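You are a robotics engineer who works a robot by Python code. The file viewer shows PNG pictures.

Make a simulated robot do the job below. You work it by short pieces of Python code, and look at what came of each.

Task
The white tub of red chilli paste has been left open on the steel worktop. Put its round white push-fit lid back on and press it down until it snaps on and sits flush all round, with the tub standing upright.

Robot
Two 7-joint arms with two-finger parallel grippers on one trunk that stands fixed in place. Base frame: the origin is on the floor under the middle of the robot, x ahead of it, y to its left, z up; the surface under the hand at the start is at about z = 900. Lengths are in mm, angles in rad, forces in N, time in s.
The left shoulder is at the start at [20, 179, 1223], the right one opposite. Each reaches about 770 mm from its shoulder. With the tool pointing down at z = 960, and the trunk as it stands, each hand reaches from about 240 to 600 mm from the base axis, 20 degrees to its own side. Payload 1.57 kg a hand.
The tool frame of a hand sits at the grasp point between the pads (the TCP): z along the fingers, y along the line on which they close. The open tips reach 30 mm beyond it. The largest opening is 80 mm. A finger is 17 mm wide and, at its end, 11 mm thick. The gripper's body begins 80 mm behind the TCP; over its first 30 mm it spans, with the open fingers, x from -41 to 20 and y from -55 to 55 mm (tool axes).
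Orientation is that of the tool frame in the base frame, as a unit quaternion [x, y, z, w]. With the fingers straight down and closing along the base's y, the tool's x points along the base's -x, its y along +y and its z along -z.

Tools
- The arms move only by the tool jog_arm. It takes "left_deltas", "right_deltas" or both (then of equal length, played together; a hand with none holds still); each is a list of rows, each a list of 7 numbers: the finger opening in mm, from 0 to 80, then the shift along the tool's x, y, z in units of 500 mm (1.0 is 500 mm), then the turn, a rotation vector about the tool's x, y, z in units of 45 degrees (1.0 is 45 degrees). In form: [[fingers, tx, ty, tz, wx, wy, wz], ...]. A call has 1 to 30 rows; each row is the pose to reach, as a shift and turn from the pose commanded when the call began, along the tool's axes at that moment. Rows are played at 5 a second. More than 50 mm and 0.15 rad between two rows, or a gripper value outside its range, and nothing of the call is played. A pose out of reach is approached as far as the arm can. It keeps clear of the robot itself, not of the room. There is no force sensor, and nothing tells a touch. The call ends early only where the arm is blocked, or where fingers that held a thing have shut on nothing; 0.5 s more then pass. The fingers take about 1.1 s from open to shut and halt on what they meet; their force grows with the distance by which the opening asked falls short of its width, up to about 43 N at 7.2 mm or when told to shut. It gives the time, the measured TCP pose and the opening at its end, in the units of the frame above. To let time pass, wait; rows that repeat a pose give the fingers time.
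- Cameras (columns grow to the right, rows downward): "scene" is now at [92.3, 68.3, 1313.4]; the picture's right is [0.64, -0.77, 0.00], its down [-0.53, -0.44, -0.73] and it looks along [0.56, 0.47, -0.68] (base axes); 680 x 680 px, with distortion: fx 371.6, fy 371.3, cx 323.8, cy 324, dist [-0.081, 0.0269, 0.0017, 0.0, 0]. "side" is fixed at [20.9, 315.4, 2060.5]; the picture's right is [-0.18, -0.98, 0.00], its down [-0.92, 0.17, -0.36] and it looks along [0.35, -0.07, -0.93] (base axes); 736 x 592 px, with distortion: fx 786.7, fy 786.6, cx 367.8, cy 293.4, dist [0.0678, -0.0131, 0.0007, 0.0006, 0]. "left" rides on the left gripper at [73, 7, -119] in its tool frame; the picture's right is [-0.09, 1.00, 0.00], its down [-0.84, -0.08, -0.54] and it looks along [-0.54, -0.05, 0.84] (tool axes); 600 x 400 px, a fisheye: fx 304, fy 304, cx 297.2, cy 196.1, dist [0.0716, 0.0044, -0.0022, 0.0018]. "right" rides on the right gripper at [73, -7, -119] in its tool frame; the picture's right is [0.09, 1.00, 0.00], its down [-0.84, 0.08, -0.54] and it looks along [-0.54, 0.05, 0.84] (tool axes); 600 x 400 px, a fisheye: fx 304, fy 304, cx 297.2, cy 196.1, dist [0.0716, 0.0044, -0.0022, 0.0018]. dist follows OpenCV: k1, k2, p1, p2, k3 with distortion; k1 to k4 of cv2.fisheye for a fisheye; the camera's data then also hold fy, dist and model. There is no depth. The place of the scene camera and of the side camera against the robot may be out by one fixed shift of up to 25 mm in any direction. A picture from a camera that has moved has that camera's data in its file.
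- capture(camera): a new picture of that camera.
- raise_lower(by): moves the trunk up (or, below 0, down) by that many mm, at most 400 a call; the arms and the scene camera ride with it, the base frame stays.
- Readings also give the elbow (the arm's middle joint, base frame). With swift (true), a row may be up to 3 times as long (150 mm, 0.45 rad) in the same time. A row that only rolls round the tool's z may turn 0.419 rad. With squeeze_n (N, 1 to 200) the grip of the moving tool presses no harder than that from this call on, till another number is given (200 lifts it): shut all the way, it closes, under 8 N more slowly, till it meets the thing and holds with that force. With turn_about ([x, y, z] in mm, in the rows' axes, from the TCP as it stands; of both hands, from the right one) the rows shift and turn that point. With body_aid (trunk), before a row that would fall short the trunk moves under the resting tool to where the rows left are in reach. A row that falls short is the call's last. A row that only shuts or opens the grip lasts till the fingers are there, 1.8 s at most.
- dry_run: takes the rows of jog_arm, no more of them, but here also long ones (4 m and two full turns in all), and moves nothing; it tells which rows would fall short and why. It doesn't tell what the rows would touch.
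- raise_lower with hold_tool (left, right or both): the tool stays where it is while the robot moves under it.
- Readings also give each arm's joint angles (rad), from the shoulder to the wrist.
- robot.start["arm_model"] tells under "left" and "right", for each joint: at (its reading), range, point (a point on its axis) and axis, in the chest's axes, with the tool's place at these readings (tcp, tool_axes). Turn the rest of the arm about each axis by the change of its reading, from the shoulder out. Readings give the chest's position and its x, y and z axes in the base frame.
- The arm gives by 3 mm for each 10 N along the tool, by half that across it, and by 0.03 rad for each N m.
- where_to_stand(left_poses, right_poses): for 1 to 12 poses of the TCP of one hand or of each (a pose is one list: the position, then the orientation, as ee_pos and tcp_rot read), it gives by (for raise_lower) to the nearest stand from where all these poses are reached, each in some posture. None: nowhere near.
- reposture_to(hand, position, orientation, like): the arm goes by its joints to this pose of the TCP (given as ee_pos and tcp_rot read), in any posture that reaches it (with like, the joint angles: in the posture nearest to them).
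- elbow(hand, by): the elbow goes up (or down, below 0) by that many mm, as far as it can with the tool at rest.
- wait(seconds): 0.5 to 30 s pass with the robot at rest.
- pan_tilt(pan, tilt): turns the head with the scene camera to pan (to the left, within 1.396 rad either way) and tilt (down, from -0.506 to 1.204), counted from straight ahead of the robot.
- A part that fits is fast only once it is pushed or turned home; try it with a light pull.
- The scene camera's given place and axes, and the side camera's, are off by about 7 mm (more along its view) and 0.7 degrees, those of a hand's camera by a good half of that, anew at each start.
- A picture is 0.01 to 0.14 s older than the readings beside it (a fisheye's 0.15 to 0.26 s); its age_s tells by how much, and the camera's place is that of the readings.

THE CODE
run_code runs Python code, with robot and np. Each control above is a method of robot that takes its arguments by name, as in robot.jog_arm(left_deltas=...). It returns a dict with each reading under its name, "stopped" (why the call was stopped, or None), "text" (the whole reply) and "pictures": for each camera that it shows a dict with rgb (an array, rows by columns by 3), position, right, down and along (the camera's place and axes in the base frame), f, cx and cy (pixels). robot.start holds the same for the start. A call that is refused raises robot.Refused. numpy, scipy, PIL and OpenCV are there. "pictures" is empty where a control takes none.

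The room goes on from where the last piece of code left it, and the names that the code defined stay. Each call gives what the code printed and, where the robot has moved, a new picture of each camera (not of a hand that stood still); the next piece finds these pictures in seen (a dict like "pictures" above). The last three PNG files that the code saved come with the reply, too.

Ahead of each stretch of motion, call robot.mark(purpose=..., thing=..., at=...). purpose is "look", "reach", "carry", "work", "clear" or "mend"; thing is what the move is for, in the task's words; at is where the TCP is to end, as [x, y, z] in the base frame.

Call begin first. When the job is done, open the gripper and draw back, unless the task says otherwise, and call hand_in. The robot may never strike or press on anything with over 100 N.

Request:
begin()

```text
The code runs in /workdir/runs/start0.
time: 0.0
left_ee_pos: [254.7, 387.5, 1193.3]
left_tcp_rot: [0.0, 1.0, 0.0, 0.0]
left_finger_gap: 80.2
left_joint angles: [0.436, 1.836, 0.024, 1.95, 1.99, -1.901, 0.394]
left_elbow: [11.5, 462.0, 1304.6]
right_ee_pos: [399.4, 29.1, 1144.1]
right_tcp_rot: [0.0, 1.0, 0.001, -0.001]
right_finger_gap: 80.0
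right_joint angles: [1.587, 0.162, -1.134, 1.484, 1.546, -2.011, 1.318]
right_elbow: [313.2, -201.6, 1241.5]
trunk travel left (down, up): [-276.0, 294.0]
chest position: [-0.6, -0.4, 1223.7]
chest axes: [[1.0, 0.0, 0.0], [0.0, 1.0, 0.0], [0.0, 0.0, 1.0]]
head pan, tilt: [0.693, 0.752]
at 0 s; pictures: scene, right, left, side
```

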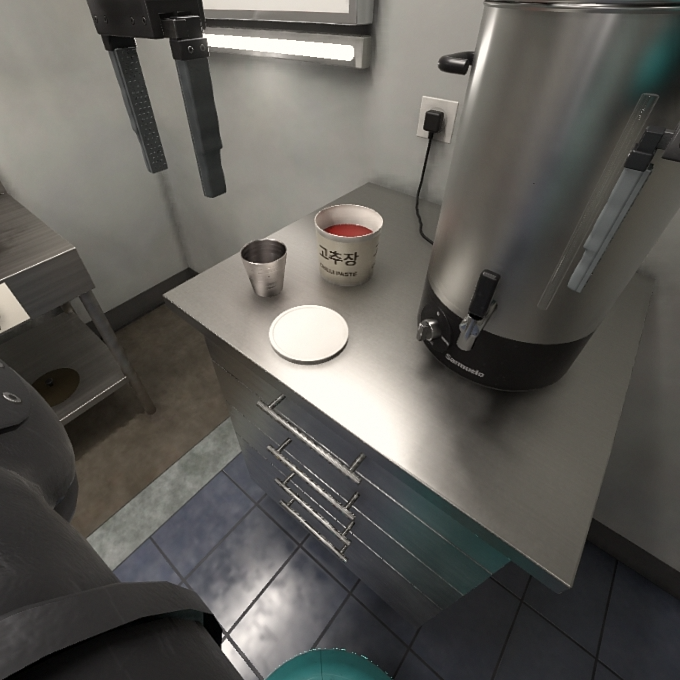

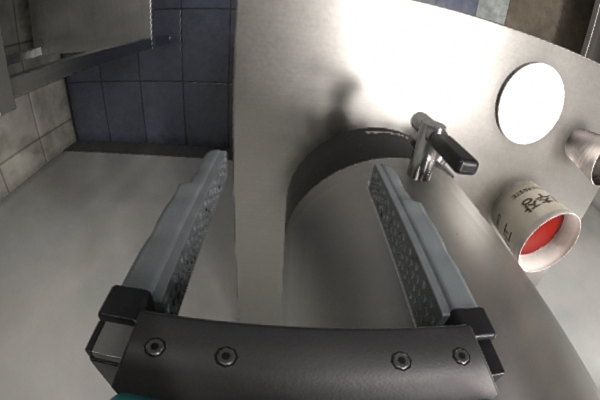

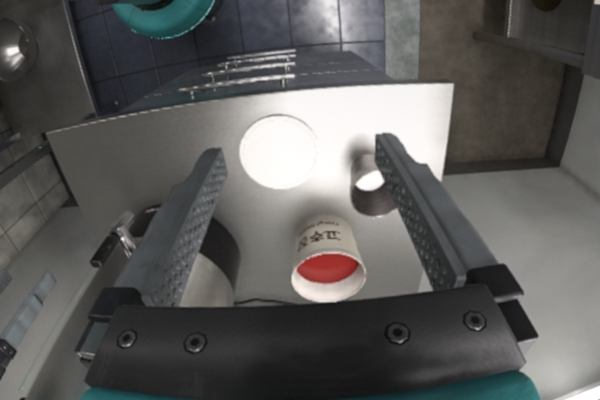

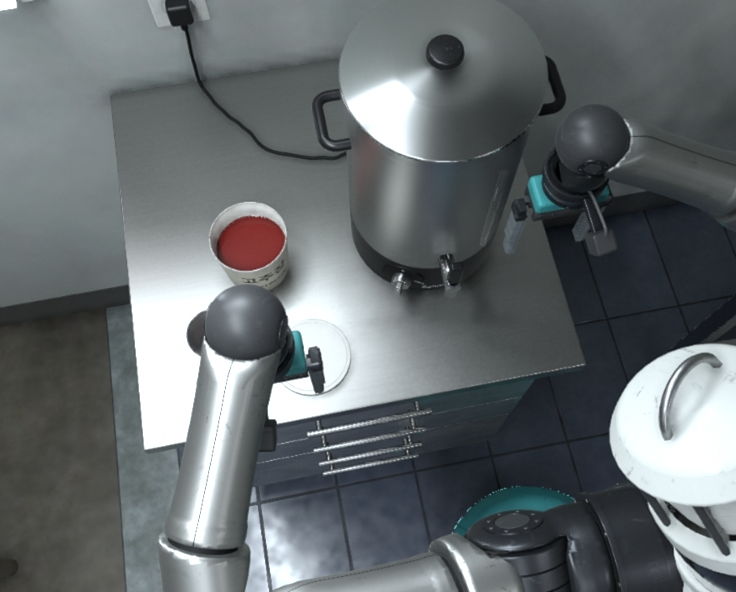

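```python
import cv2, json
from PIL import Image
S=robot.start
print(S.keys())
for k,v in S['pictures'].items():
    print(k,{a:(b if a!='rgb' else b.shape) for a,b in v.items()})
print(S['arm_model'])
print(S['text'])
def crop(p,box,s,name):
    im=Image.fromarray(p['rgb']).crop(box); im=im.resize((im.width*s,im.height*s),Image.BICUBIC); im.save(name)
crop(S['pictures']['scene'],(220,180,420,380),5,'a.png')
crop(S['pictures']['left'],(220,90,420,320),5,'b.png')
crop(S['pictures']['side'],(170,180,400,420),4,'c.png')
```

```text
dict_keys(['stopped', 'text', 'time', 'left_ee_pos', 'left_tcp_rot', 'left_finger_gap', 'left_joint angles', 'left_elbow', 'right_ee_pos', 'right_tcp_rot', 'right_finger_gap', 'right_joint angles', 'right_elbow', 'trunk travel left (down, up)', 'chest position', 'chest axes', 'head pan, tilt', 'pictures', 'arm_model'])
scene {'position': array([  92.3,   68.3, 1313.4]), 'right': array([ 0.6382, -0.7699,  0.    ]), 'down': array([-0.5264, -0.4364, -0.7297]), 'along': array([ 0.5617,  0.4657, -0.6838]), 'f': 371.6, 'cx': 323.8, 'cy': 324.0, 'fy': 371.3, 'dist': array([-0.081 ,  0.0269,  0.0017,  0.    ,  0.    ]), 'model': 'radial', 'age_s': 0.039, 'rgb': (680, 680, 3)}
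right {'position': array([ 326.6,   20.4, 1263.1]), 'right': array([-0.0916,  0.9958, -0.    ]), 'down': array([0.8366, 0.077 , 0.5422]), 'along': array([ 0.54  ,  0.0497, -0.8402]), 'f': 304.0, 'cx': 297.2, 'cy': 196.1, 'fy': 304.0, 'dist': array([ 0.0716,  0.0044, -0.0022,  0.0018]), 'model': 'fisheye', 'age_s': 0.239, 'rgb': (400, 600, 3)}
left {'position': array([ 180.5,  394.6, 1309.7]), 'right': array([9.02e-02, 9.96e-01, 8.00e-04]), 'down': array([ 0.8369, -0.0763,  0.542 ]), 'along': array([ 0.5398, -0.0483, -0.8404]), 'f': 304.0, 'cx': 297.2, 'cy': 196.1, 'fy': 304.0, 'dist': array([ 0.0716,  0.0044, -0.0022,  0.0018]), 'model': 'fisheye', 'age_s': 0.226, 'rgb': (400, 600, 3)}
side {'position': array([  20.9,  315.4, 2060.5]), 'right': array([-0.1822, -0.9833,  0.    ]), 'down': array([-0.9177,  0.17  , -0.3592]), 'along': array([ 0.3532, -0.0654, -0.9333]), 'f': 786.7, 'cx': 367.8, 'cy': 293.4, 'fy': 786.6, 'dist': array([ 0.0678, -0.0131,  0.0007,  0.0006,  0.    ]), 'model': 'radial', 'age_s': 0.055, 'rgb': (592, 736, 3)}
{'left': {'at': [0.43668, 1.83609, 0.02409, 1.94988, 1.99002, -1.90119, 0.39392], 'range': [[-1.15192, 2.96706], [-0.40143, 2.56563], [-2.56563, 2.56563], [0.03491, 2.51327], [-2.86234, 2.86234], [-2.00713, 2.00713], [-3.00197, 3.00197]], 'point': [[20.0, 113.2, 0.0], [20.0, 179.2, 0.0], [10.3, 263.5, 20.8], [13.1, 460.1, 81.7], [94.7, 454.2, 120.5], [254.4, 387.8, 179.8], [254.4, 387.8, 124.8]], 'axis': [[0.0, -1.0, 0.0], [0.9062, 0.0, 0.4229], [0.1108, -0.965, -0.2375], [0.4298, 0.2621, -0.8641], [-0.8735, 0.3629, -0.3244], [-0.3837, -0.9234, 0.0002], [0.0, 0.0002, 1.0]], 'slides': [False, False, False, False, False, False, False], 'tcp': [254.4, 387.8, -30.2], 'tool_axes': [[-1.0, -0.0002, 0.0], [-0.0002, 1.0, -0.0002], [0.0, -0.0002, -1.0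]]}, 'right': {'at': [1.5865, 0.16284, -1.13377, 1.48301, 1.54654, -2.0101, 1.31755], 'range': [[-1.15192, 2.96706], [-0.40143, 2.56563], [-2.56563, 2.56563], [0.03491, 2.51327], [-2.86234, 2.86234], [-2.00713, 2.00713], [-3.00197, 3.00197]], 'point': [[20.0, -113.2, 0.0], [20.0, -179.2, 0.0], [106.2, -193.4, 1.3], [311.3, -201.1, 16.5], [358.2, -132.5, 52.5], [399.5, 27.7, 130.2], [399.5, 27.7, 75.2]], 'axis': [[0.0, -1.0, 0.0], [0.0157, 0.0, -0.9999], [0.9867, -0.162, 0.0154], [-0.0828, -0.4177, 0.9048], [0.2261, 0.8764, 0.4253], [0.9683, -0.2498, 0.0], [0.0, 0.0, -1.0]], 'slides': [False, False, False, False, False, False, False], 'tcp': [399.5, 27.7, -79.8], 'tool_axes': [[-1.0, -0.0008, 0.0], [-0.0008, 1.0, 0.0], [0.0, 0.0, -1.0]]}}
time: 0.0
left_ee_pos: [254.7, 387.5, 1193.3]
left_tcp_rot: [0.0, 1.0, 0.0, 0.0]
left_finger_gap: 80.2
left_joint angles: [0.436, 1.836, 0.024, 1.95, 1.99, -1.901, 0.394]
left_elbow: [11.5, 462.0, 1304.6]
right_ee_pos: [399.4, 29.1, 1144.1]
right_tcp_rot: [0.0, 1.0, 0.001, -0.001]
right_finger_gap: 80.0
right_joint angles: [1.587, 0.162, -1.134, 1.484, 1.546, -2.011, 1.318]
right_elbow: [313.2, -201.6, 1241.5]
trunk travel left (down, up): [-276.0, 294.0]
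chest position: [-0.6, -0.4, 1223.7]
chest axes: [[1.0, 0.0, 0.0], [0.0, 1.0, 0.0], [0.0, 0.0, 1.0]]
head pan, tilt: [0.693, 0.752]
at 0 s; pictures: a.png, b.png, c.png
```

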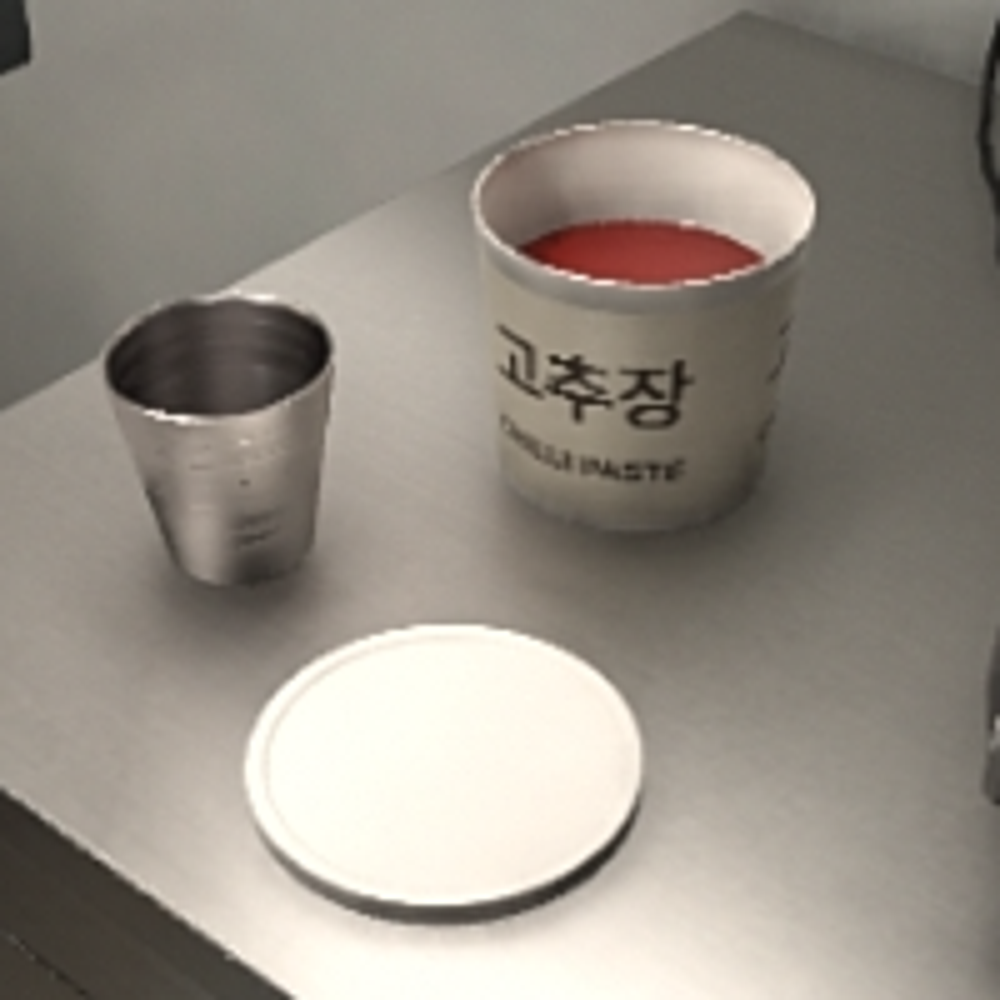

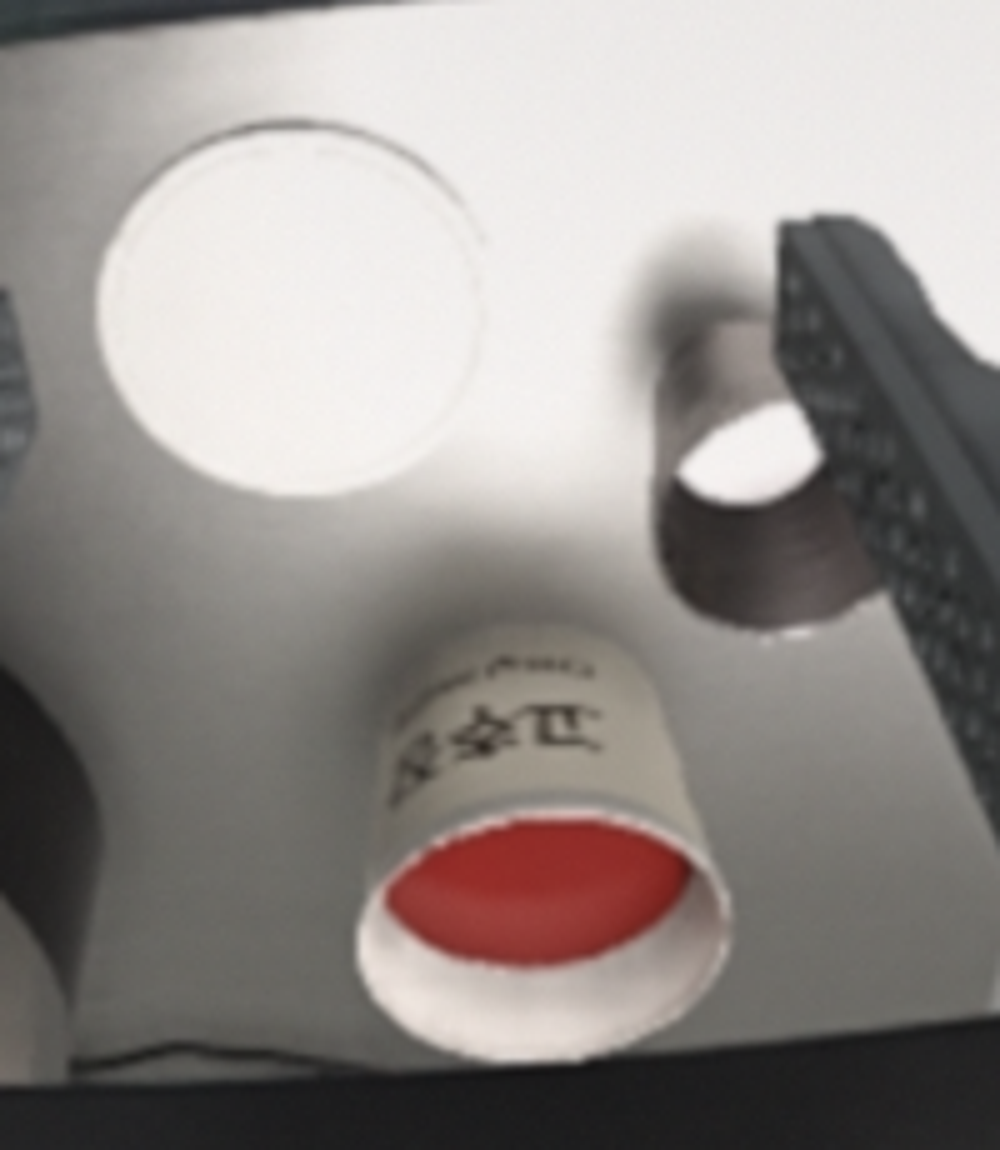

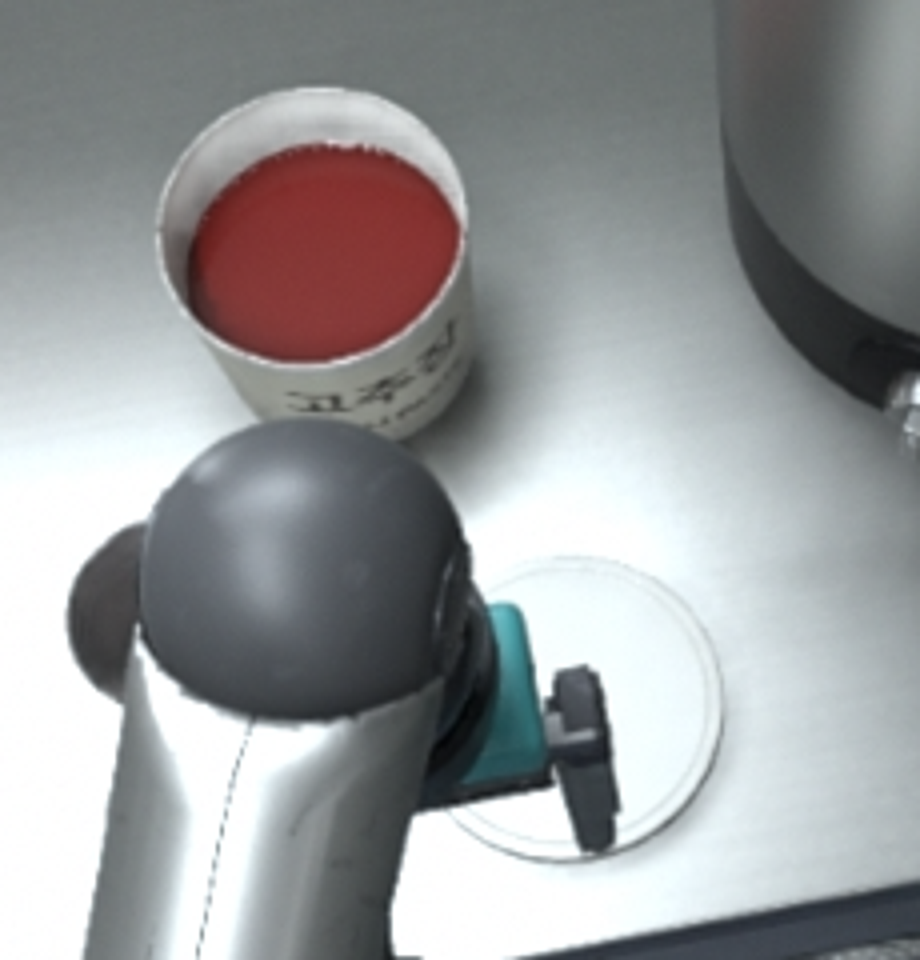

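```python
from scipy.optimize import least_squares
from scipy.spatial.transform import Rotation as Rot
def Kof(p): return np.array([[p['f'],0,p['cx']],[0,p['fy'],p['cy']],[0,0,1.]])
def Rof(p): return np.array([p['right'],p['down'],p['along']],float)
def proj(p,X):
    X=np.atleast_2d(np.array(X,float)); c=(X-p['position'])@Rof(p).T
    d=np.array(p['dist'],float)
    if p['model']=='fisheye':
        r=np.hypot(c[:,0],c[:,1]); th=np.arctan2(r,c[:,2])
        td=th*(1+d[0]*th**2+d[1]*th**4+d[2]*th**6+d[3]*th**8)
        x=td*c[:,0]/np.maximum(r,1e-9); y=td*c[:,1]/np.maximum(r,1e-9)
    else:
        a=c[:,0]/c[:,2]; b=c[:,1]/c[:,2]; r2=a*a+b*b
        k=1+d[0]*r2+d[1]*r2**2+d[4]*r2**3
        x=a*k+2*d[2]*a*b+d[3]*(r2+2*a*a); y=b*k+d[2]*(r2+2*b*b)+2*d[3]*a*b
    return np.c_[p['f']*x+p['cx'],p['fy']*y+p['cy']]
def ray(p,uv):
    uv=np.atleast_2d(np.array(uv,float)); d=np.array(p['dist'],float)
    if p['model']=='fisheye':
        x=(uv[:,0]-p['cx'])/p['f']; y=(uv[:,1]-p['cy'])/p['fy']; td=np.hypot(x,y); th=td.copy()
        for i in range(30): th=td/(1+d[0]*th**2+d[1]*th**4+d[2]*th**6+d[3]*th**8)
        c=np.c_[np.sin(th)*x/np.maximum(td,1e-9),np.sin(th)*y/np.maximum(td,1e-9),np.cos(th)]
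    else:
        n=cv2.undistortPointsIter(uv.reshape(-1,1,2),Kof(p),d,None,None,(3,100,1e-9)).reshape(-1,2)
        c=np.c_[n,np.ones(len(n))]
    v=c@Rof(p); return v/np.linalg.norm(v,axis=1)[:,None]
def onz(p,uv,z):
    v=ray(p,uv); t=(z-p['position'][2])/v[:,2]; return p['position']+v*t[:,None]
def fitc(P):
    A=np.c_[2*P[:,0],2*P[:,1],np.ones(len(P))]; s=np.linalg.lstsq(A,(P[:,:2]**2).sum(1),rcond=None)[0]
    r=np.sqrt(s[2]+s[0]**2+s[1]**2); return np.round([s[0],s[1],r,np.std(np.hypot(P[:,0]-s[0],P[:,1]-s[1]))],1)
def cp(pts,box,s): return (np.array(pts,float)+.5)/s-.5+np.array(box[:2])
P0=S['pictures']
lid={'scene':cp([(245,770),(300,672),(450,625),(580,665),(643,755),(590,855),(440,906),(300,865)],(220,180),5),
 'left':cp([(97,310),(150,190),(295,128),(430,185),(487,310),(430,440),(300,497),(160,440)],(220,90),5),
 'side':cp([(565,555),(680,605),(722,710),(680,812),(570,859),(470,830)],(170,180),4)}
rim={'scene':cp([(472,200),(520,145),(640,120),(760,148),(817,210),(770,267),(660,289),(530,265)],(220,180),5),
 'left':cp([(357,945),(410,850),(550,805),(680,840),(732,925),(680,1015),(550,1063),(410,1025)],(220,90),5),
 'side':cp([(157,235),(200,138),(320,87),(430,130),(468,220),(420,318),(310,366),(200,328)],(170,180),4)}
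for z in (900,910,920):
    print('lid',z,[(k,fitc(onz(P0[k],v,z))) for k,v in lid.items()])
for z in (980,990,1000,1010,1020):
    print('rim',z,[(k,fitc(onz(P0[k],v,z))) for k,v in rim.items()])
print(onz(P0['scene'],[(163,295),(572,587),(369,182)],900))
print(onz(P0['left'],[(454,83),(46,133),(300,90)],900))
print(onz(P0['side'],[(145,450),(585,364),(111,95)],900))
crop(P0['right'],(460,40,600,290),5,'a.png')
```

```text
lid 900 [('scene', array([404.2, 359.2,  63.4,   0.6])), ('left', array([367.4, 349.4,  58.6,   1.1])), ('side', array([374.9, 338.4,  60.2,   0.6]))]
lid 910 [('scene', array([396.6, 352.2,  61.9,   0.6])), ('left', array([362.9, 350.5,  57.2,   1.1])), ('side', array([371.9, 338.2,  59.7,   0.6]))]
lid 920 [('scene', array([389.1, 345.1,  60.3,   0.5])), ('left', array([358.3, 351.6,  55.8,   1. ])), ('side', array([368.8, 338. ,  59.2,   0.6]))]
rim 980 [('scene', array([619.6, 444.8,  66.4,   1.2])), ('left', array([554. , 412. ,  61.1,   1.1])), ('side', array([5.550e+02, 4.011e+02, 5.810e+01, 4.000e-01]))]
rim 990 [('scene', array([603.8, 433.5,  64.4,   1.1])), ('left', array([542.6, 411.4,  59.2,   1.1])), ('side', array([5.500e+02, 4.003e+02, 5.750e+01, 4.000e-01]))]
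rim 1000 [('scene', array([588. , 422.2,  62.4,   1.1])), ('left', array([531.3, 410.9,  57.3,   1. ])), ('side', array([5.451e+02, 3.995e+02, 5.700e+01, 4.000e-01]))]
rim 1010 [('scene', array([572.1, 410.9,  60.4,   1.1])), ('left', array([520. , 410.4,  55.5,   1. ])), ('side', array([5.401e+02, 3.987e+02, 5.650e+01, 4.000e-01]))]
rim 1020 [('scene', array([556.3, 399.7,  58.4,   1. ])), ('left', array([508.7, 409.9,  53.6,   1. ])), ('side', array([5.352e+02, 3.979e+02, 5.590e+01, 4.000e-01]))]
[[305.82618636 622.53529351 900.        ]
 [300.68248289 -67.2994091  900.        ]
 [964.14472116 625.73205038 900.        ]]
[[274.05566121 609.33367469 900.        ]
 [277.5673497  -43.30974182 900.        ]
 [275.00285287 390.12482529 900.        ]]
[[278.82968269 598.0322427  900.        ]
 [287.04455084 -69.36190896 900.        ]
 [903.16586488 604.24594289 900.        ]]
at 0 s; pictures: a.png
```

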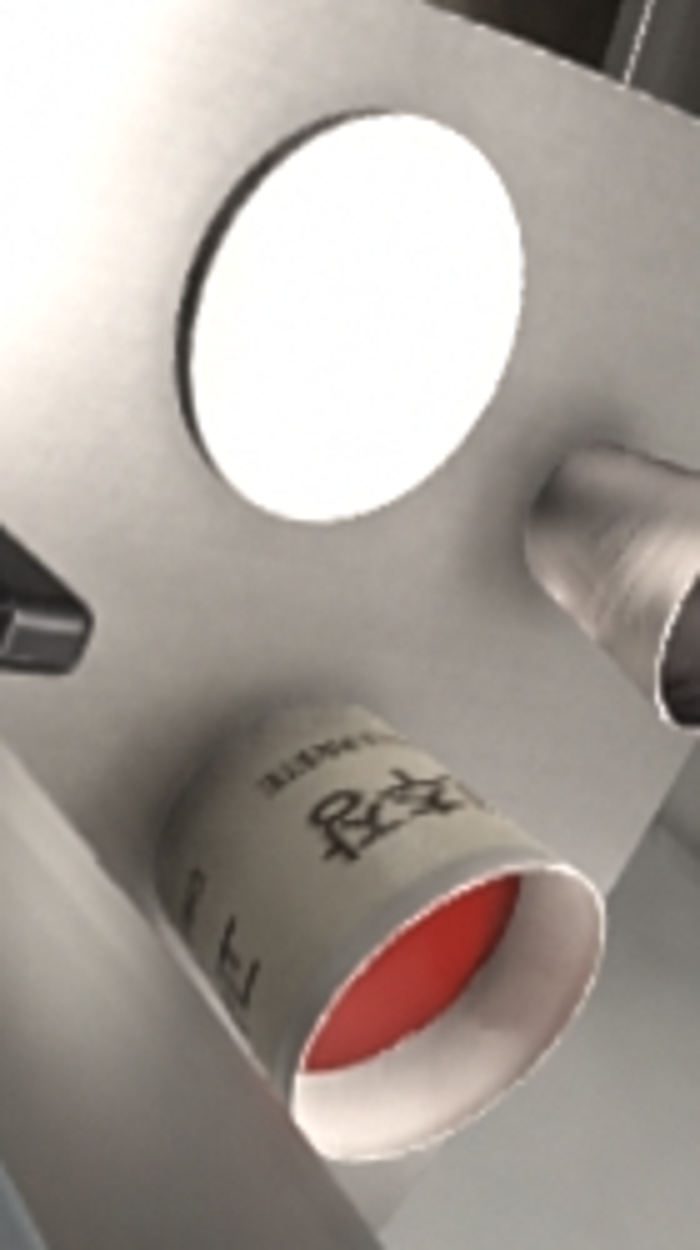

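```python
from scipy.ndimage import map_coordinates, gaussian_filter
np.set_printoptions(suppress=True,precision=2,linewidth=160)
def avg(cam,n=6):
    ps=[robot.capture(camera=cam)['pictures'][cam] for i in range(n)]
    p=dict(ps[-1]); p['rgb']=np.mean([q['rgb'].astype(float) for q in ps],0).round().astype(np.uint8); return p
A0={c:avg(c) for c in ('scene','left','right','side')}
for c in A0: print(c,A0[c]['position'],A0[c]['along'])
crop(A0['scene'],(90,0,250,210),5,'a.png')
crop(A0['left'],(150,110,470,330),4,'b.png')
im=A0['scene']['rgb'][295:375,260:360].astype(float)
im=np.clip((im-200)*255/55,0,255).astype(np.uint8)
Image.fromarray(im).resize((1000,800),Image.BICUBIC).save('c.png')
```

```text
scene [  92.3   68.3 1313.4] [ 0.56  0.47 -0.68]
left [ 180.5  394.6 1309.7] [ 0.54 -0.05 -0.84]
right [ 326.6   20.4 1263.1] [ 0.54  0.05 -0.84]
side [  20.9  315.4 2060.5] [ 0.35 -0.07 -0.93]
at 0 s; pictures: a.png, b.png, c.png
```

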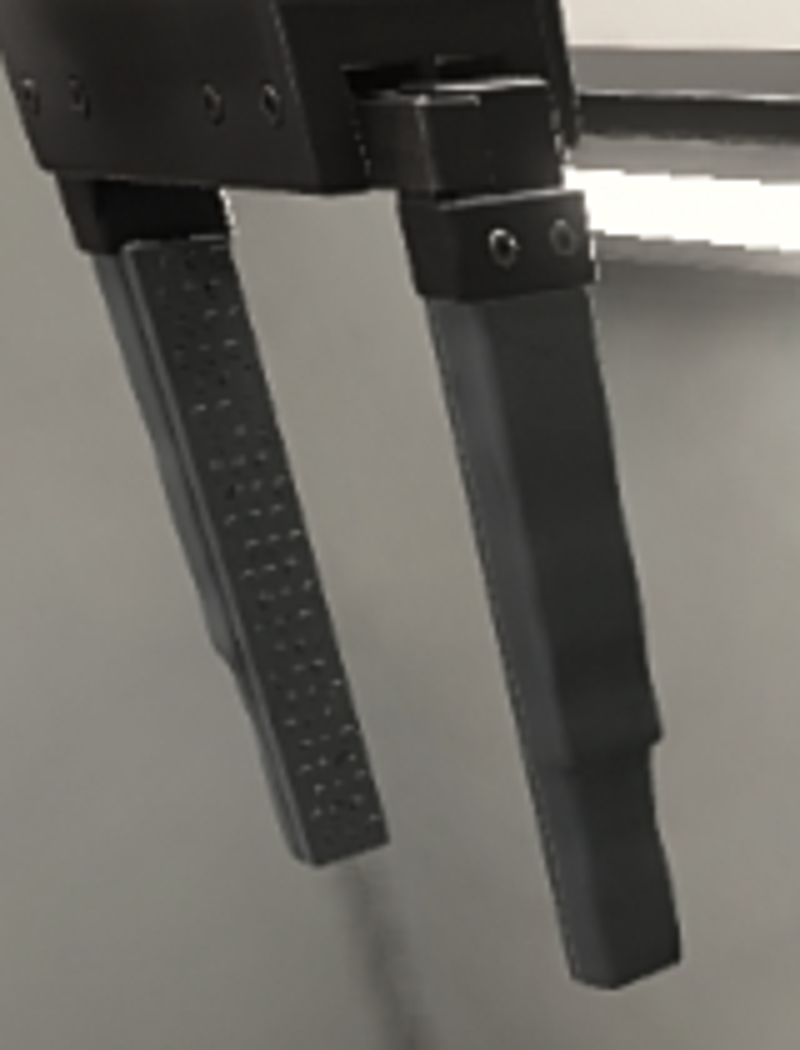

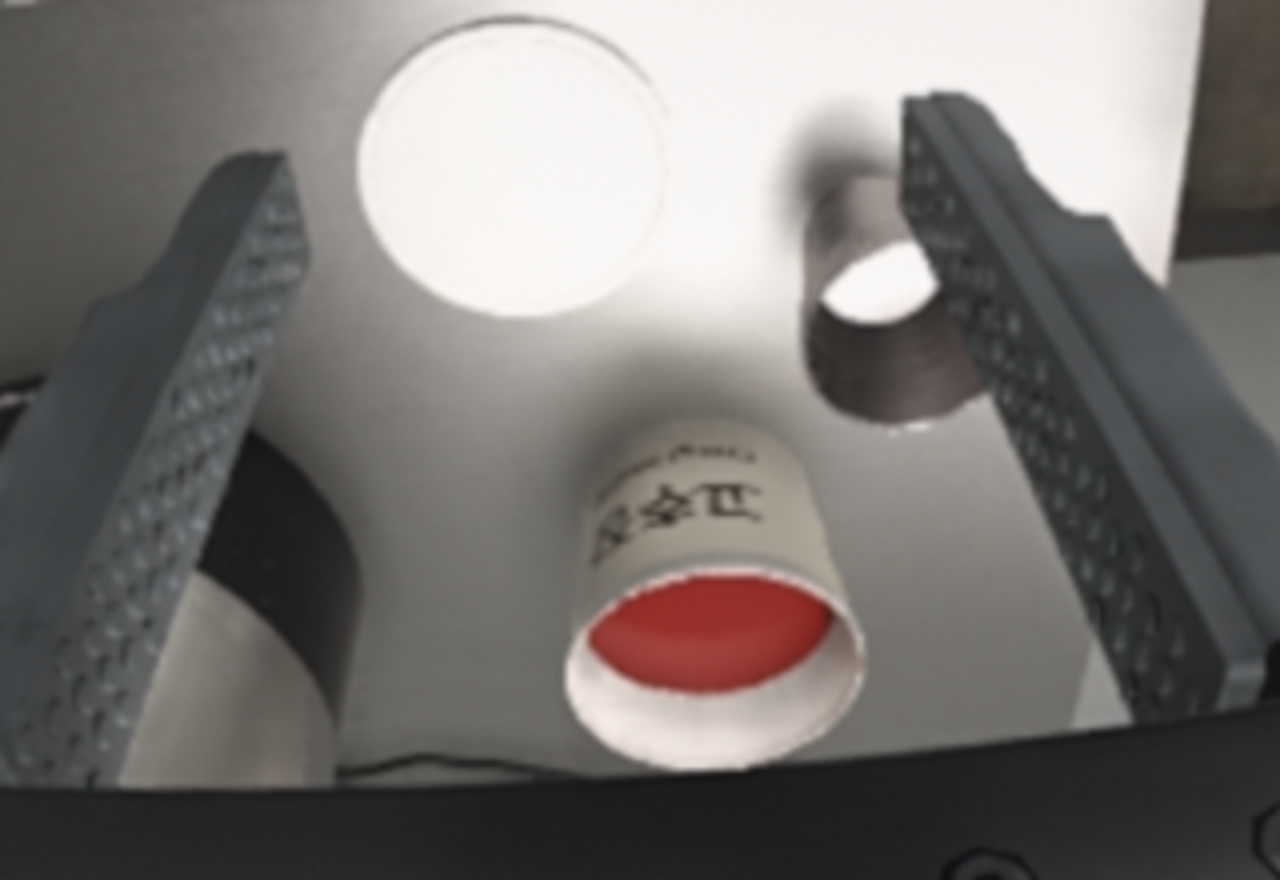

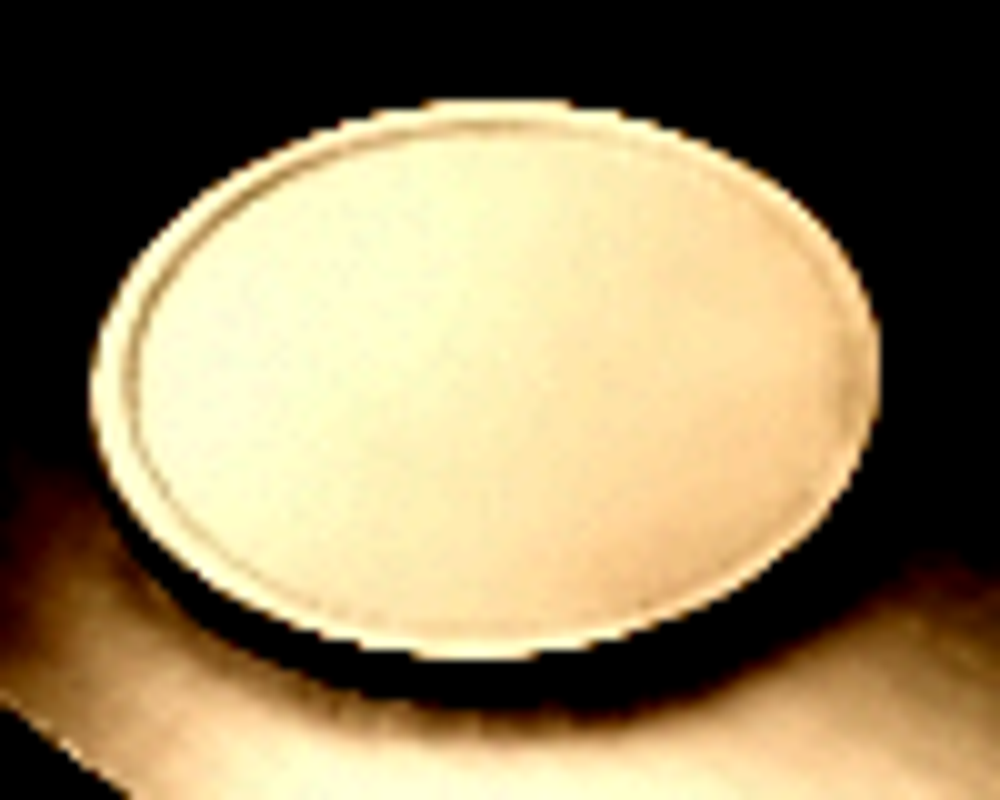

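```python
from scipy.spatial.transform import Slerp, RotationSpline
from scipy.interpolate import PchipInterpolator, CubicSpline
cmd={'p':np.array(S['left_ee_pos'],float),'R':Rot.from_quat(S['left_tcp_rot']),'g':80.}
Rdown=Rot.from_quat([0,1,0,0])
def Ry(d): return Rot.from_euler('y',d,degrees=True)
def Rz(d): return Rot.from_euler('z',d,degrees=True)
def Rx(d): return Rot.from_euler('x',d,degrees=True)
def row(p,R,g,c=None):
    c=c or cmd
    return [float(g)]+list(map(float,c['R'].inv().apply(np.array(p,float)-c['p'])/500))+list(map(float,(c['R'].inv()*R).as_rotvec()/(np.pi/4)))
def path(wps,v=35,w=0.12,nmin=2,c=None):
    c=c or cmd
    W=[(c['p'],c['R'],c['g'])]+[(np.array(p,float),R,g) for p,R,g in wps]
    s=[0]
    for a,b in zip(W[:-1],W[1:]): s.append(s[-1]+max(np.linalg.norm(b[0]-a[0])/v,(a[1].inv()*b[1]).magnitude()/w,1e-3))
    s=np.array(s); fp=PchipInterpolator(s,np.array([x[0] for x in W])); fg=PchipInterpolator(s,[x[2] for x in W])
    fr=Slerp(s,Rot.concatenate([x[1] for x in W]))
    n=max(nmin,int(np.ceil(s[-1]))+2)
    sp=np.minimum(1,np.minimum(np.arange(1,n+1),np.arange(n,0,-1))/3.); u=np.clip(np.cumsum(sp)/sp.sum()*s[-1],0,s[-1])
    return [(fp(t),fr(t),float(np.clip(fg(t),0,80))) for t in u]
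def show(r):
    print('t',r['time'],'stopped',r['stopped'],'pos',r['left_ee_pos'],'rot',r['left_tcp_rot'],'gap',r['left_finger_gap'],'\n q',r['left_joint angles'],'elbow',r['left_elbow'],'chest',r['chest position'])
    print(' err',np.array(r['left_ee_pos'])-cmd['p'],np.degrees((Rot.from_quat(r['left_tcp_rot'])*cmd['R'].inv()).as_rotvec()))
def play(ps,**k):
    global last
    r=robot.jog_arm(left_deltas=[row(*x) for x in ps],**k)
    cmd.update(p=np.array(ps[-1][0],float),R=ps[-1][1],g=ps[-1][2]); last=r; show(r); return r
Rdrag=Ry(-20)*Rdown
print(Rdrag.as_matrix())
RhL=Rot.from_matrix(np.array([[0,1,0],[0,0,1],[1,0,0]]).T)  # camera on the left, tool y up
RhR=Rot.from_matrix(np.array([[0,-1,0],[0,0,-1],[1,0,0]]).T)
for nm,Rh in (('camleft',RhL),('camright',RhR)):
    ws=[((423,350,978),Rdrag,50),((423,350,933),Rdrag,50),((350,350,933),Rdrag,50),((330,350,980),Rdrag,50),((195,350,940),Rh,40),((195,350,905),Rh,40),((230,350,905),Rh,40),((230,350,1040),Rh,10),((450,410,1040),Ry(9)*Rh,10)]
    print(nm,robot.dry_run(left_deltas=[row(*x) for x in ws])['text'])
print(onz(P0['scene'],[(76,247),(0,190),(0,290)],900), onz(P0['scene'],[(152,412)],0))
print('cup',[ (z,fitc(onz(P0['scene'],cp([(105,365),(150,315),(230,293),(310,310),(333,350),(290,400),(200,421),(130,403)],(220,180),5),z))) for z in (980,1000,1020)])
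```

```text
[[-0.94  0.    0.34]
 [ 0.    1.    0.  ]
 [-0.34  0.   -0.94]]
camleft left hand would fall short: row 5, 6, 7, 8, 9 (row 5: joint 4 at its end (1 is at the shoulder); short by 109.0 mm and 1.484 rad; another posture of the arm reaches the last pose; with body_aid the robot looks for a place from which the rows are in reach)
camright every row is in reach
[[ 276.15  926.62  900.  ]
 [ 271.56 1443.92  900.  ]
 [ 111.2   888.13  900.  ]] [[ 296.46 1173.43    0.  ]]
cup [(980, array([441. , 488.3,  38.9,   0.9])), (1000, array([420.1, 463.1,  36.6,   0.9])), (1020, array([399.2, 437.9,  34.2,   0.8]))]
at 0 s; pictures: scene, side
```

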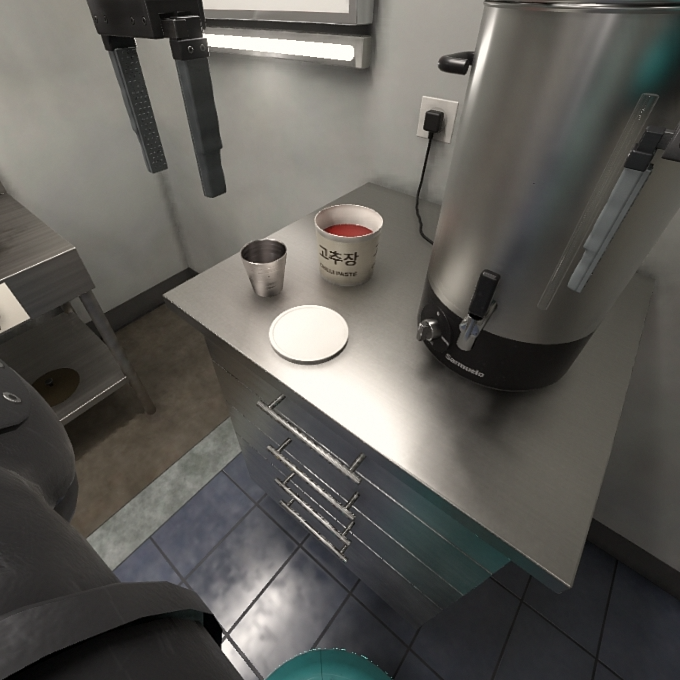

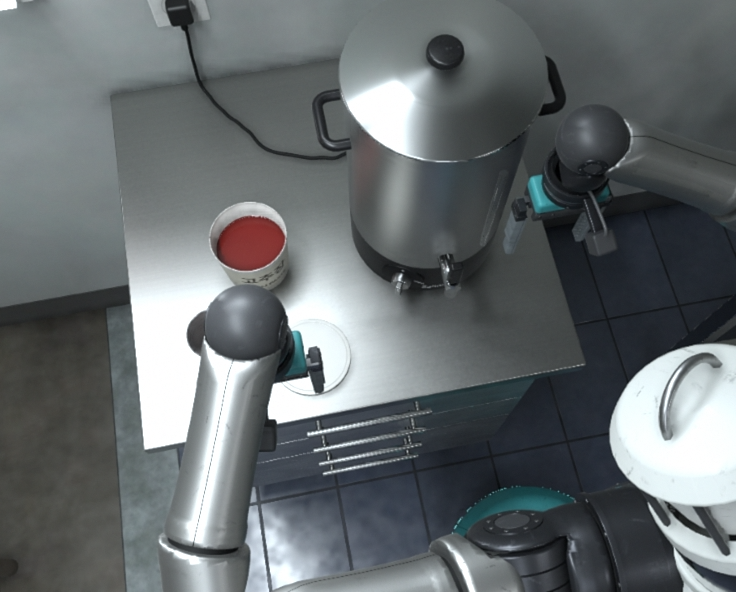

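```python
robot.mark(purpose="reach",thing="round white push-fit lid",at=[423,350,933])
r=play(path([((423,350,975),Rdrag,50)]))
A1={c:avg(c,4) for c in ('scene','left','side')}; r1=r
crop(A1['left'],(0,0,600,400),2,'a.png')
crop(A1['scene'],(220,180,420,380),5,'b.png')
```

```text
t 2.5 stopped None pos [425.0, 350.1, 973.3] rot [0.0, 0.985, -0.001, 0.173] gap 51.1 
 q [-0.757, 2.032, 0.325, 1.873, 1.536, -0.728, 0.646] elbow [134.7, 436.7, 1304.2] chest [-0.6, -0.4, 1223.5]
 err [ 2.   0.1 -1.7] [-0.11  0.08 -0.02]
at 2 s; pictures: scene, left, side, a.png, b.png
```

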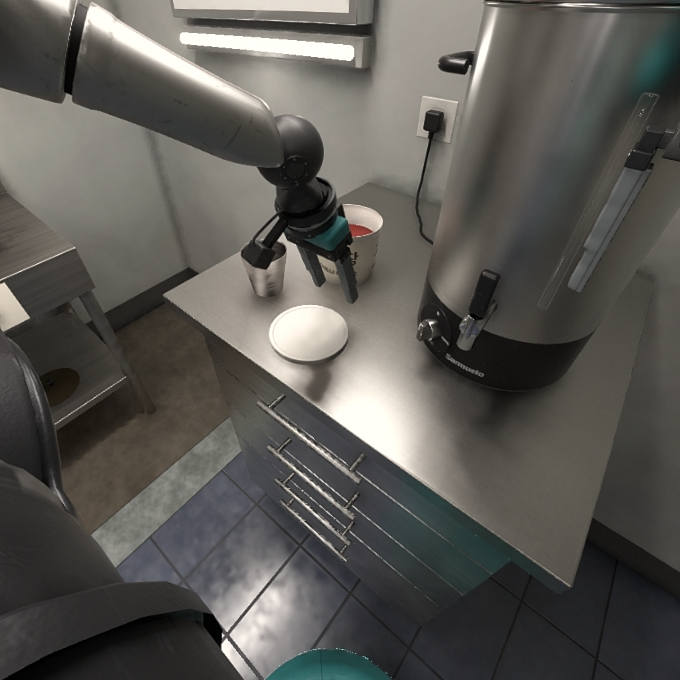

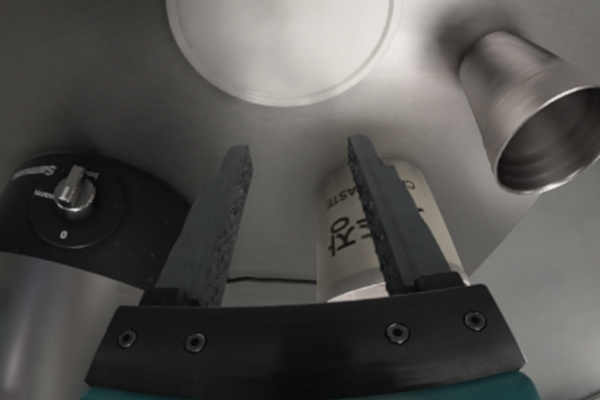

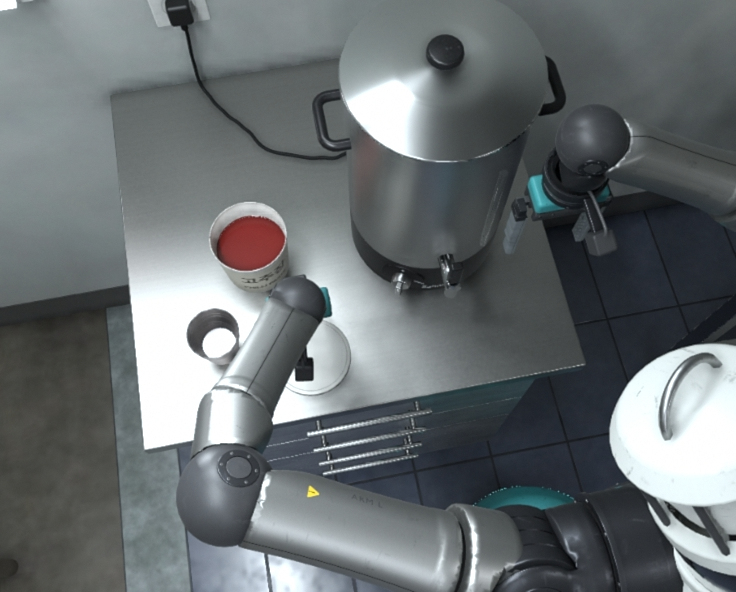

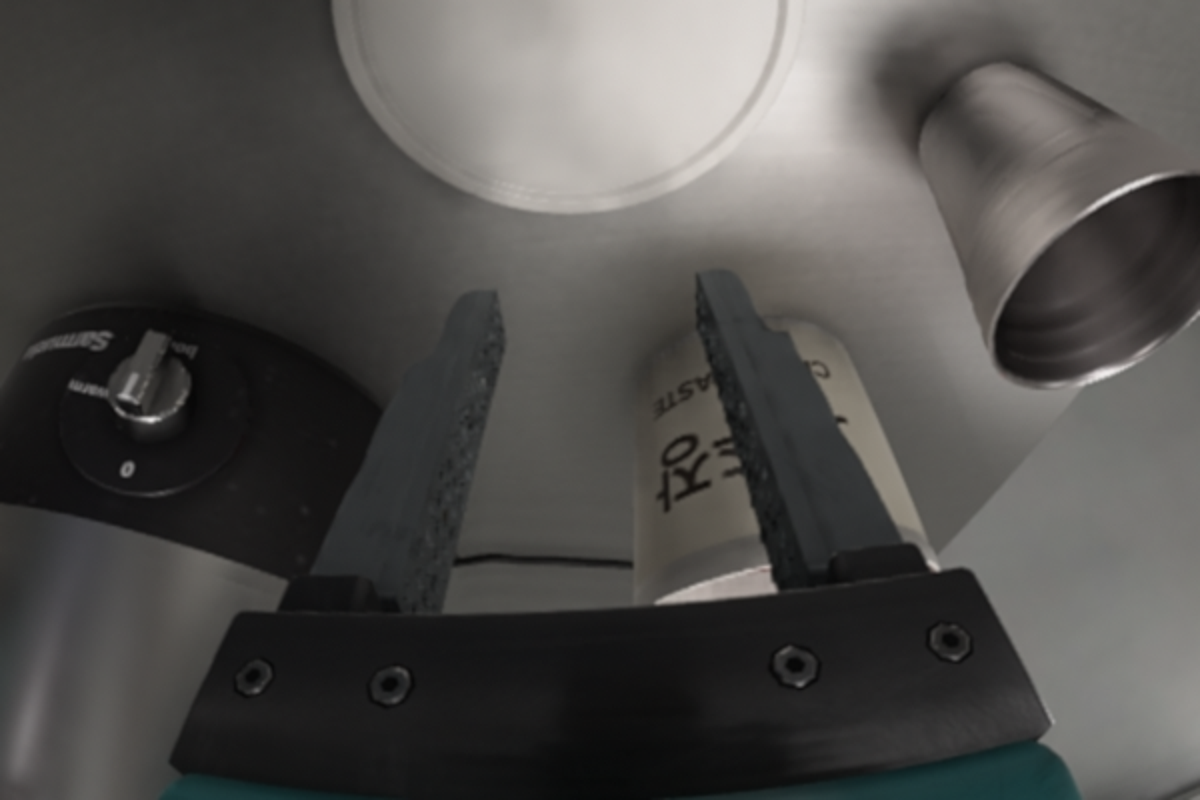

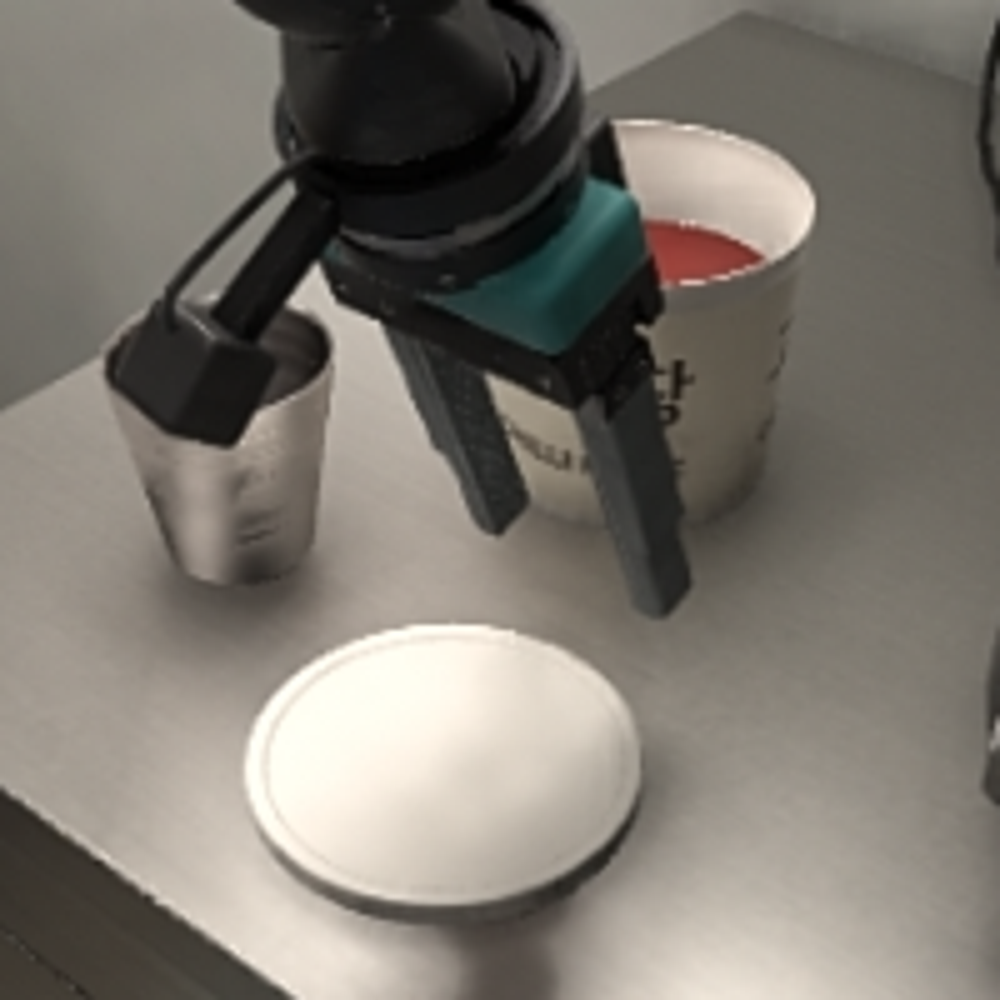

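```python
def circ(c,a): a=np.array(a,float); return np.c_[c[0]+c[3]*np.cos(a),c[1]+c[3]*np.sin(a),np.full(len(a),c[2])]
def edges(p,pts,z,sign=-1,win=2.0,arc=None,ming=4,n=90,tol=0.6):
    g=p['rgb'].astype(float).mean(2)
    f=fitc(onz(p,pts,z)); c=[f[0],f[1],z,f[2]]
    a=np.linspace(0,2*np.pi,n,endpoint=False) if arc is None else np.radians(np.linspace(*arc,n))
    for it in range(3):
        u=proj(p,circ(c,a)); t=proj(p,circ(c,a+.01))-u; nn=np.c_[t[:,1],-t[:,0]]; nn/=np.linalg.norm(nn,axis=1)[:,None]
        o=proj(p,circ([c[0],c[1],c[2],c[3]+1],a))-u; nn*=np.sign((nn*o).sum(1))[:,None]
        s=np.arange(-win,win+.01,.1); out=[]
        for ui,ni in zip(u,nn):
            if not(3<ui[0]<g.shape[1]-4 and 3<ui[1]<g.shape[0]-4): continue
            def sm(d): q=ui+(s+d)[:,None]*ni; return map_coordinates(g,[q[:,1],q[:,0]],order=1)
            d=sign*(sm(.7)-sm(-.7)); k=d.argmax()
            if d[k]>ming and 0<k<len(s)-1:
                w=np.clip(d-0.7*d[k],0,None); out.append(ui+(w@s/w.sum())*ni)
        out=np.array(out)
        for j in range(3):
            X=onz(p,out,z); f=fitc(X); c=[f[0],f[1],z,f[2]]
            aa=np.arctan2(X[:,1]-c[1],X[:,0]-c[0]); e=np.linalg.norm(proj(p,circ(c,aa))-out,axis=1); out=out[e<max(tol,2.5*np.median(e))]
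    return out
def draw(p,sets,box,s,name):
    im=np.array(Image.fromarray(p['rgb']).crop(box).resize(((box[2]-box[0])*s,(box[3]-box[1])*s),Image.BICUBIC))
    cols=[(0,255,0),(0,100,255),(255,0,255),(255,160,0),(0,255,255)]
    for i,P in enumerate(sets):
        for q in P: cv2.circle(im,(int((q[0]-box[0]+.5)*s),int((q[1]-box[1]+.5)*s)),2,cols[i%5],-1)
    if name: Image.fromarray(im).save(name)
    return im
C=[] # (cam,pic,name,pts)
C.append(('scene',A1['scene'],'lid',edges(A1['scene'],lid['scene'],920)))
C.append(('left',A0['left'],'lid',edges(A0['left'],lid['left'],909)))
C.append(('left',A1['left'],'lid',edges(A1['left'],cp([(334,10),(375,115),(460,187),(570,213),(680,187),(760,115),(802,15)],(0,0),2),909,ming=3)))
C.append(('right',A0['right'],'lid',edges(A0['right'],cp([(390,113),(490,160),(524,270),(470,430),(320,521),(220,465),(190,350),(250,195)],(460,40),5),909)))
C.append(('side',A0['side'],'lid',edges(A0['side'],lid['side'],909,arc=(150,350),win=1.2)))
C.append(('scene',A0['scene'],'rim',edges(A0['scene'],rim['scene'],1020)))
C.append(('left',A0['left'],'rim',edges(A0['left'],rim['left'],1005,arc=(30,330))))
C.append(('side',A0['side'],'rim',edges(A0['side'],rim['side'],1005,win=1.5)))
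C.append(('right',A0['right'],'rim',edges(A0['right'],cp([(550,862),(605,925),(560,1050),(450,1140),(350,1160),(295,1090),(340,1000),(440,903)],(460,40),5),1005)))
bx={'scene':(250,190,400,370),'left':(220,100,390,310),'side':(200,195,370,405),'right':(460,50,600,280)}
ims=[]
for cam in bx:
    im=draw(A0[cam],[c[3] for c in C if c[0]==cam and not(cam=='left' and c[1] is A1['left'])],bx[cam],4,None)
    ims.append(np.pad(im,((0,920-im.shape[0]),(0,700-im.shape[1]),(0,0))))
Image.fromarray(np.hstack(ims[:2])).save('a.png');Image.fromarray(np.hstack(ims[2:])).save('b.png')
def tool(r,X): return np.array(r['left_ee_pos'])+Rot.from_quat(r['left_tcp_rot']).apply(np.array(X,float))
def tips(r,w=8.5,L=30): g=r['left_finger_gap']/2; return tool(r,[(w,-g,L),(-w,-g,L),(w,g,L),(-w,g,L)])
draw(A1['left'],[C[2][3],proj(A1['left'],tips(r1))],(150,0,420,200),5,'c.png')
print(proj(A0['left'],tips(S)),proj(A0['scene'],tips(S)),proj(A1['scene'],tips(r1)))
for z in (900,905,910,915,920): print(z,[fitc(onz(c[1],c[3],z)) for c in C[1:4]])
```

```text
[[220.91 157.65]
 [227.26 184.58]
 [370.44 145.19]
 [369.6  173.31]] [[190.3  217.48]
 [206.09 210.49]
 [143.02 194.36]
 [158.14 188.65]] [[334.68 312.4 ]
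 [341.27 304.22]
 [309.26 298.78]
 [315.81 291.05]]
900 [array([368. , 350.8,  59.7,   0.3]), array([368. , 350.5,  60.3,   0.1]), array([377.6, 357.5,  60.3,   0.2])]
905 [array([365.7, 351.3,  58.9,   0.3]), array([366.4, 350.7,  58.4,   0.1]), array([376.9, 352.9,  59.5,   0.2])]
910 [array([363.4, 351.9,  58.2,   0.3]), array([364.7, 350.9,  56.5,   0.1]), array([376.2, 348.2,  58.7,   0.2])]
915 [array([361.1, 352.4,  57.5,   0.3]), array([363. , 351.2,  54.6,   0.1]), array([375.5, 343.6,  57.9,   0.2])]
920 [array([358.8, 352.9,  56.7,   0.2]), array([361.3, 351.4,  52.6,   0.1]), array([374.8, 338.9,  57. ,   0.2])]
at 2 s; pictures: a.png, b.png, c.png
```

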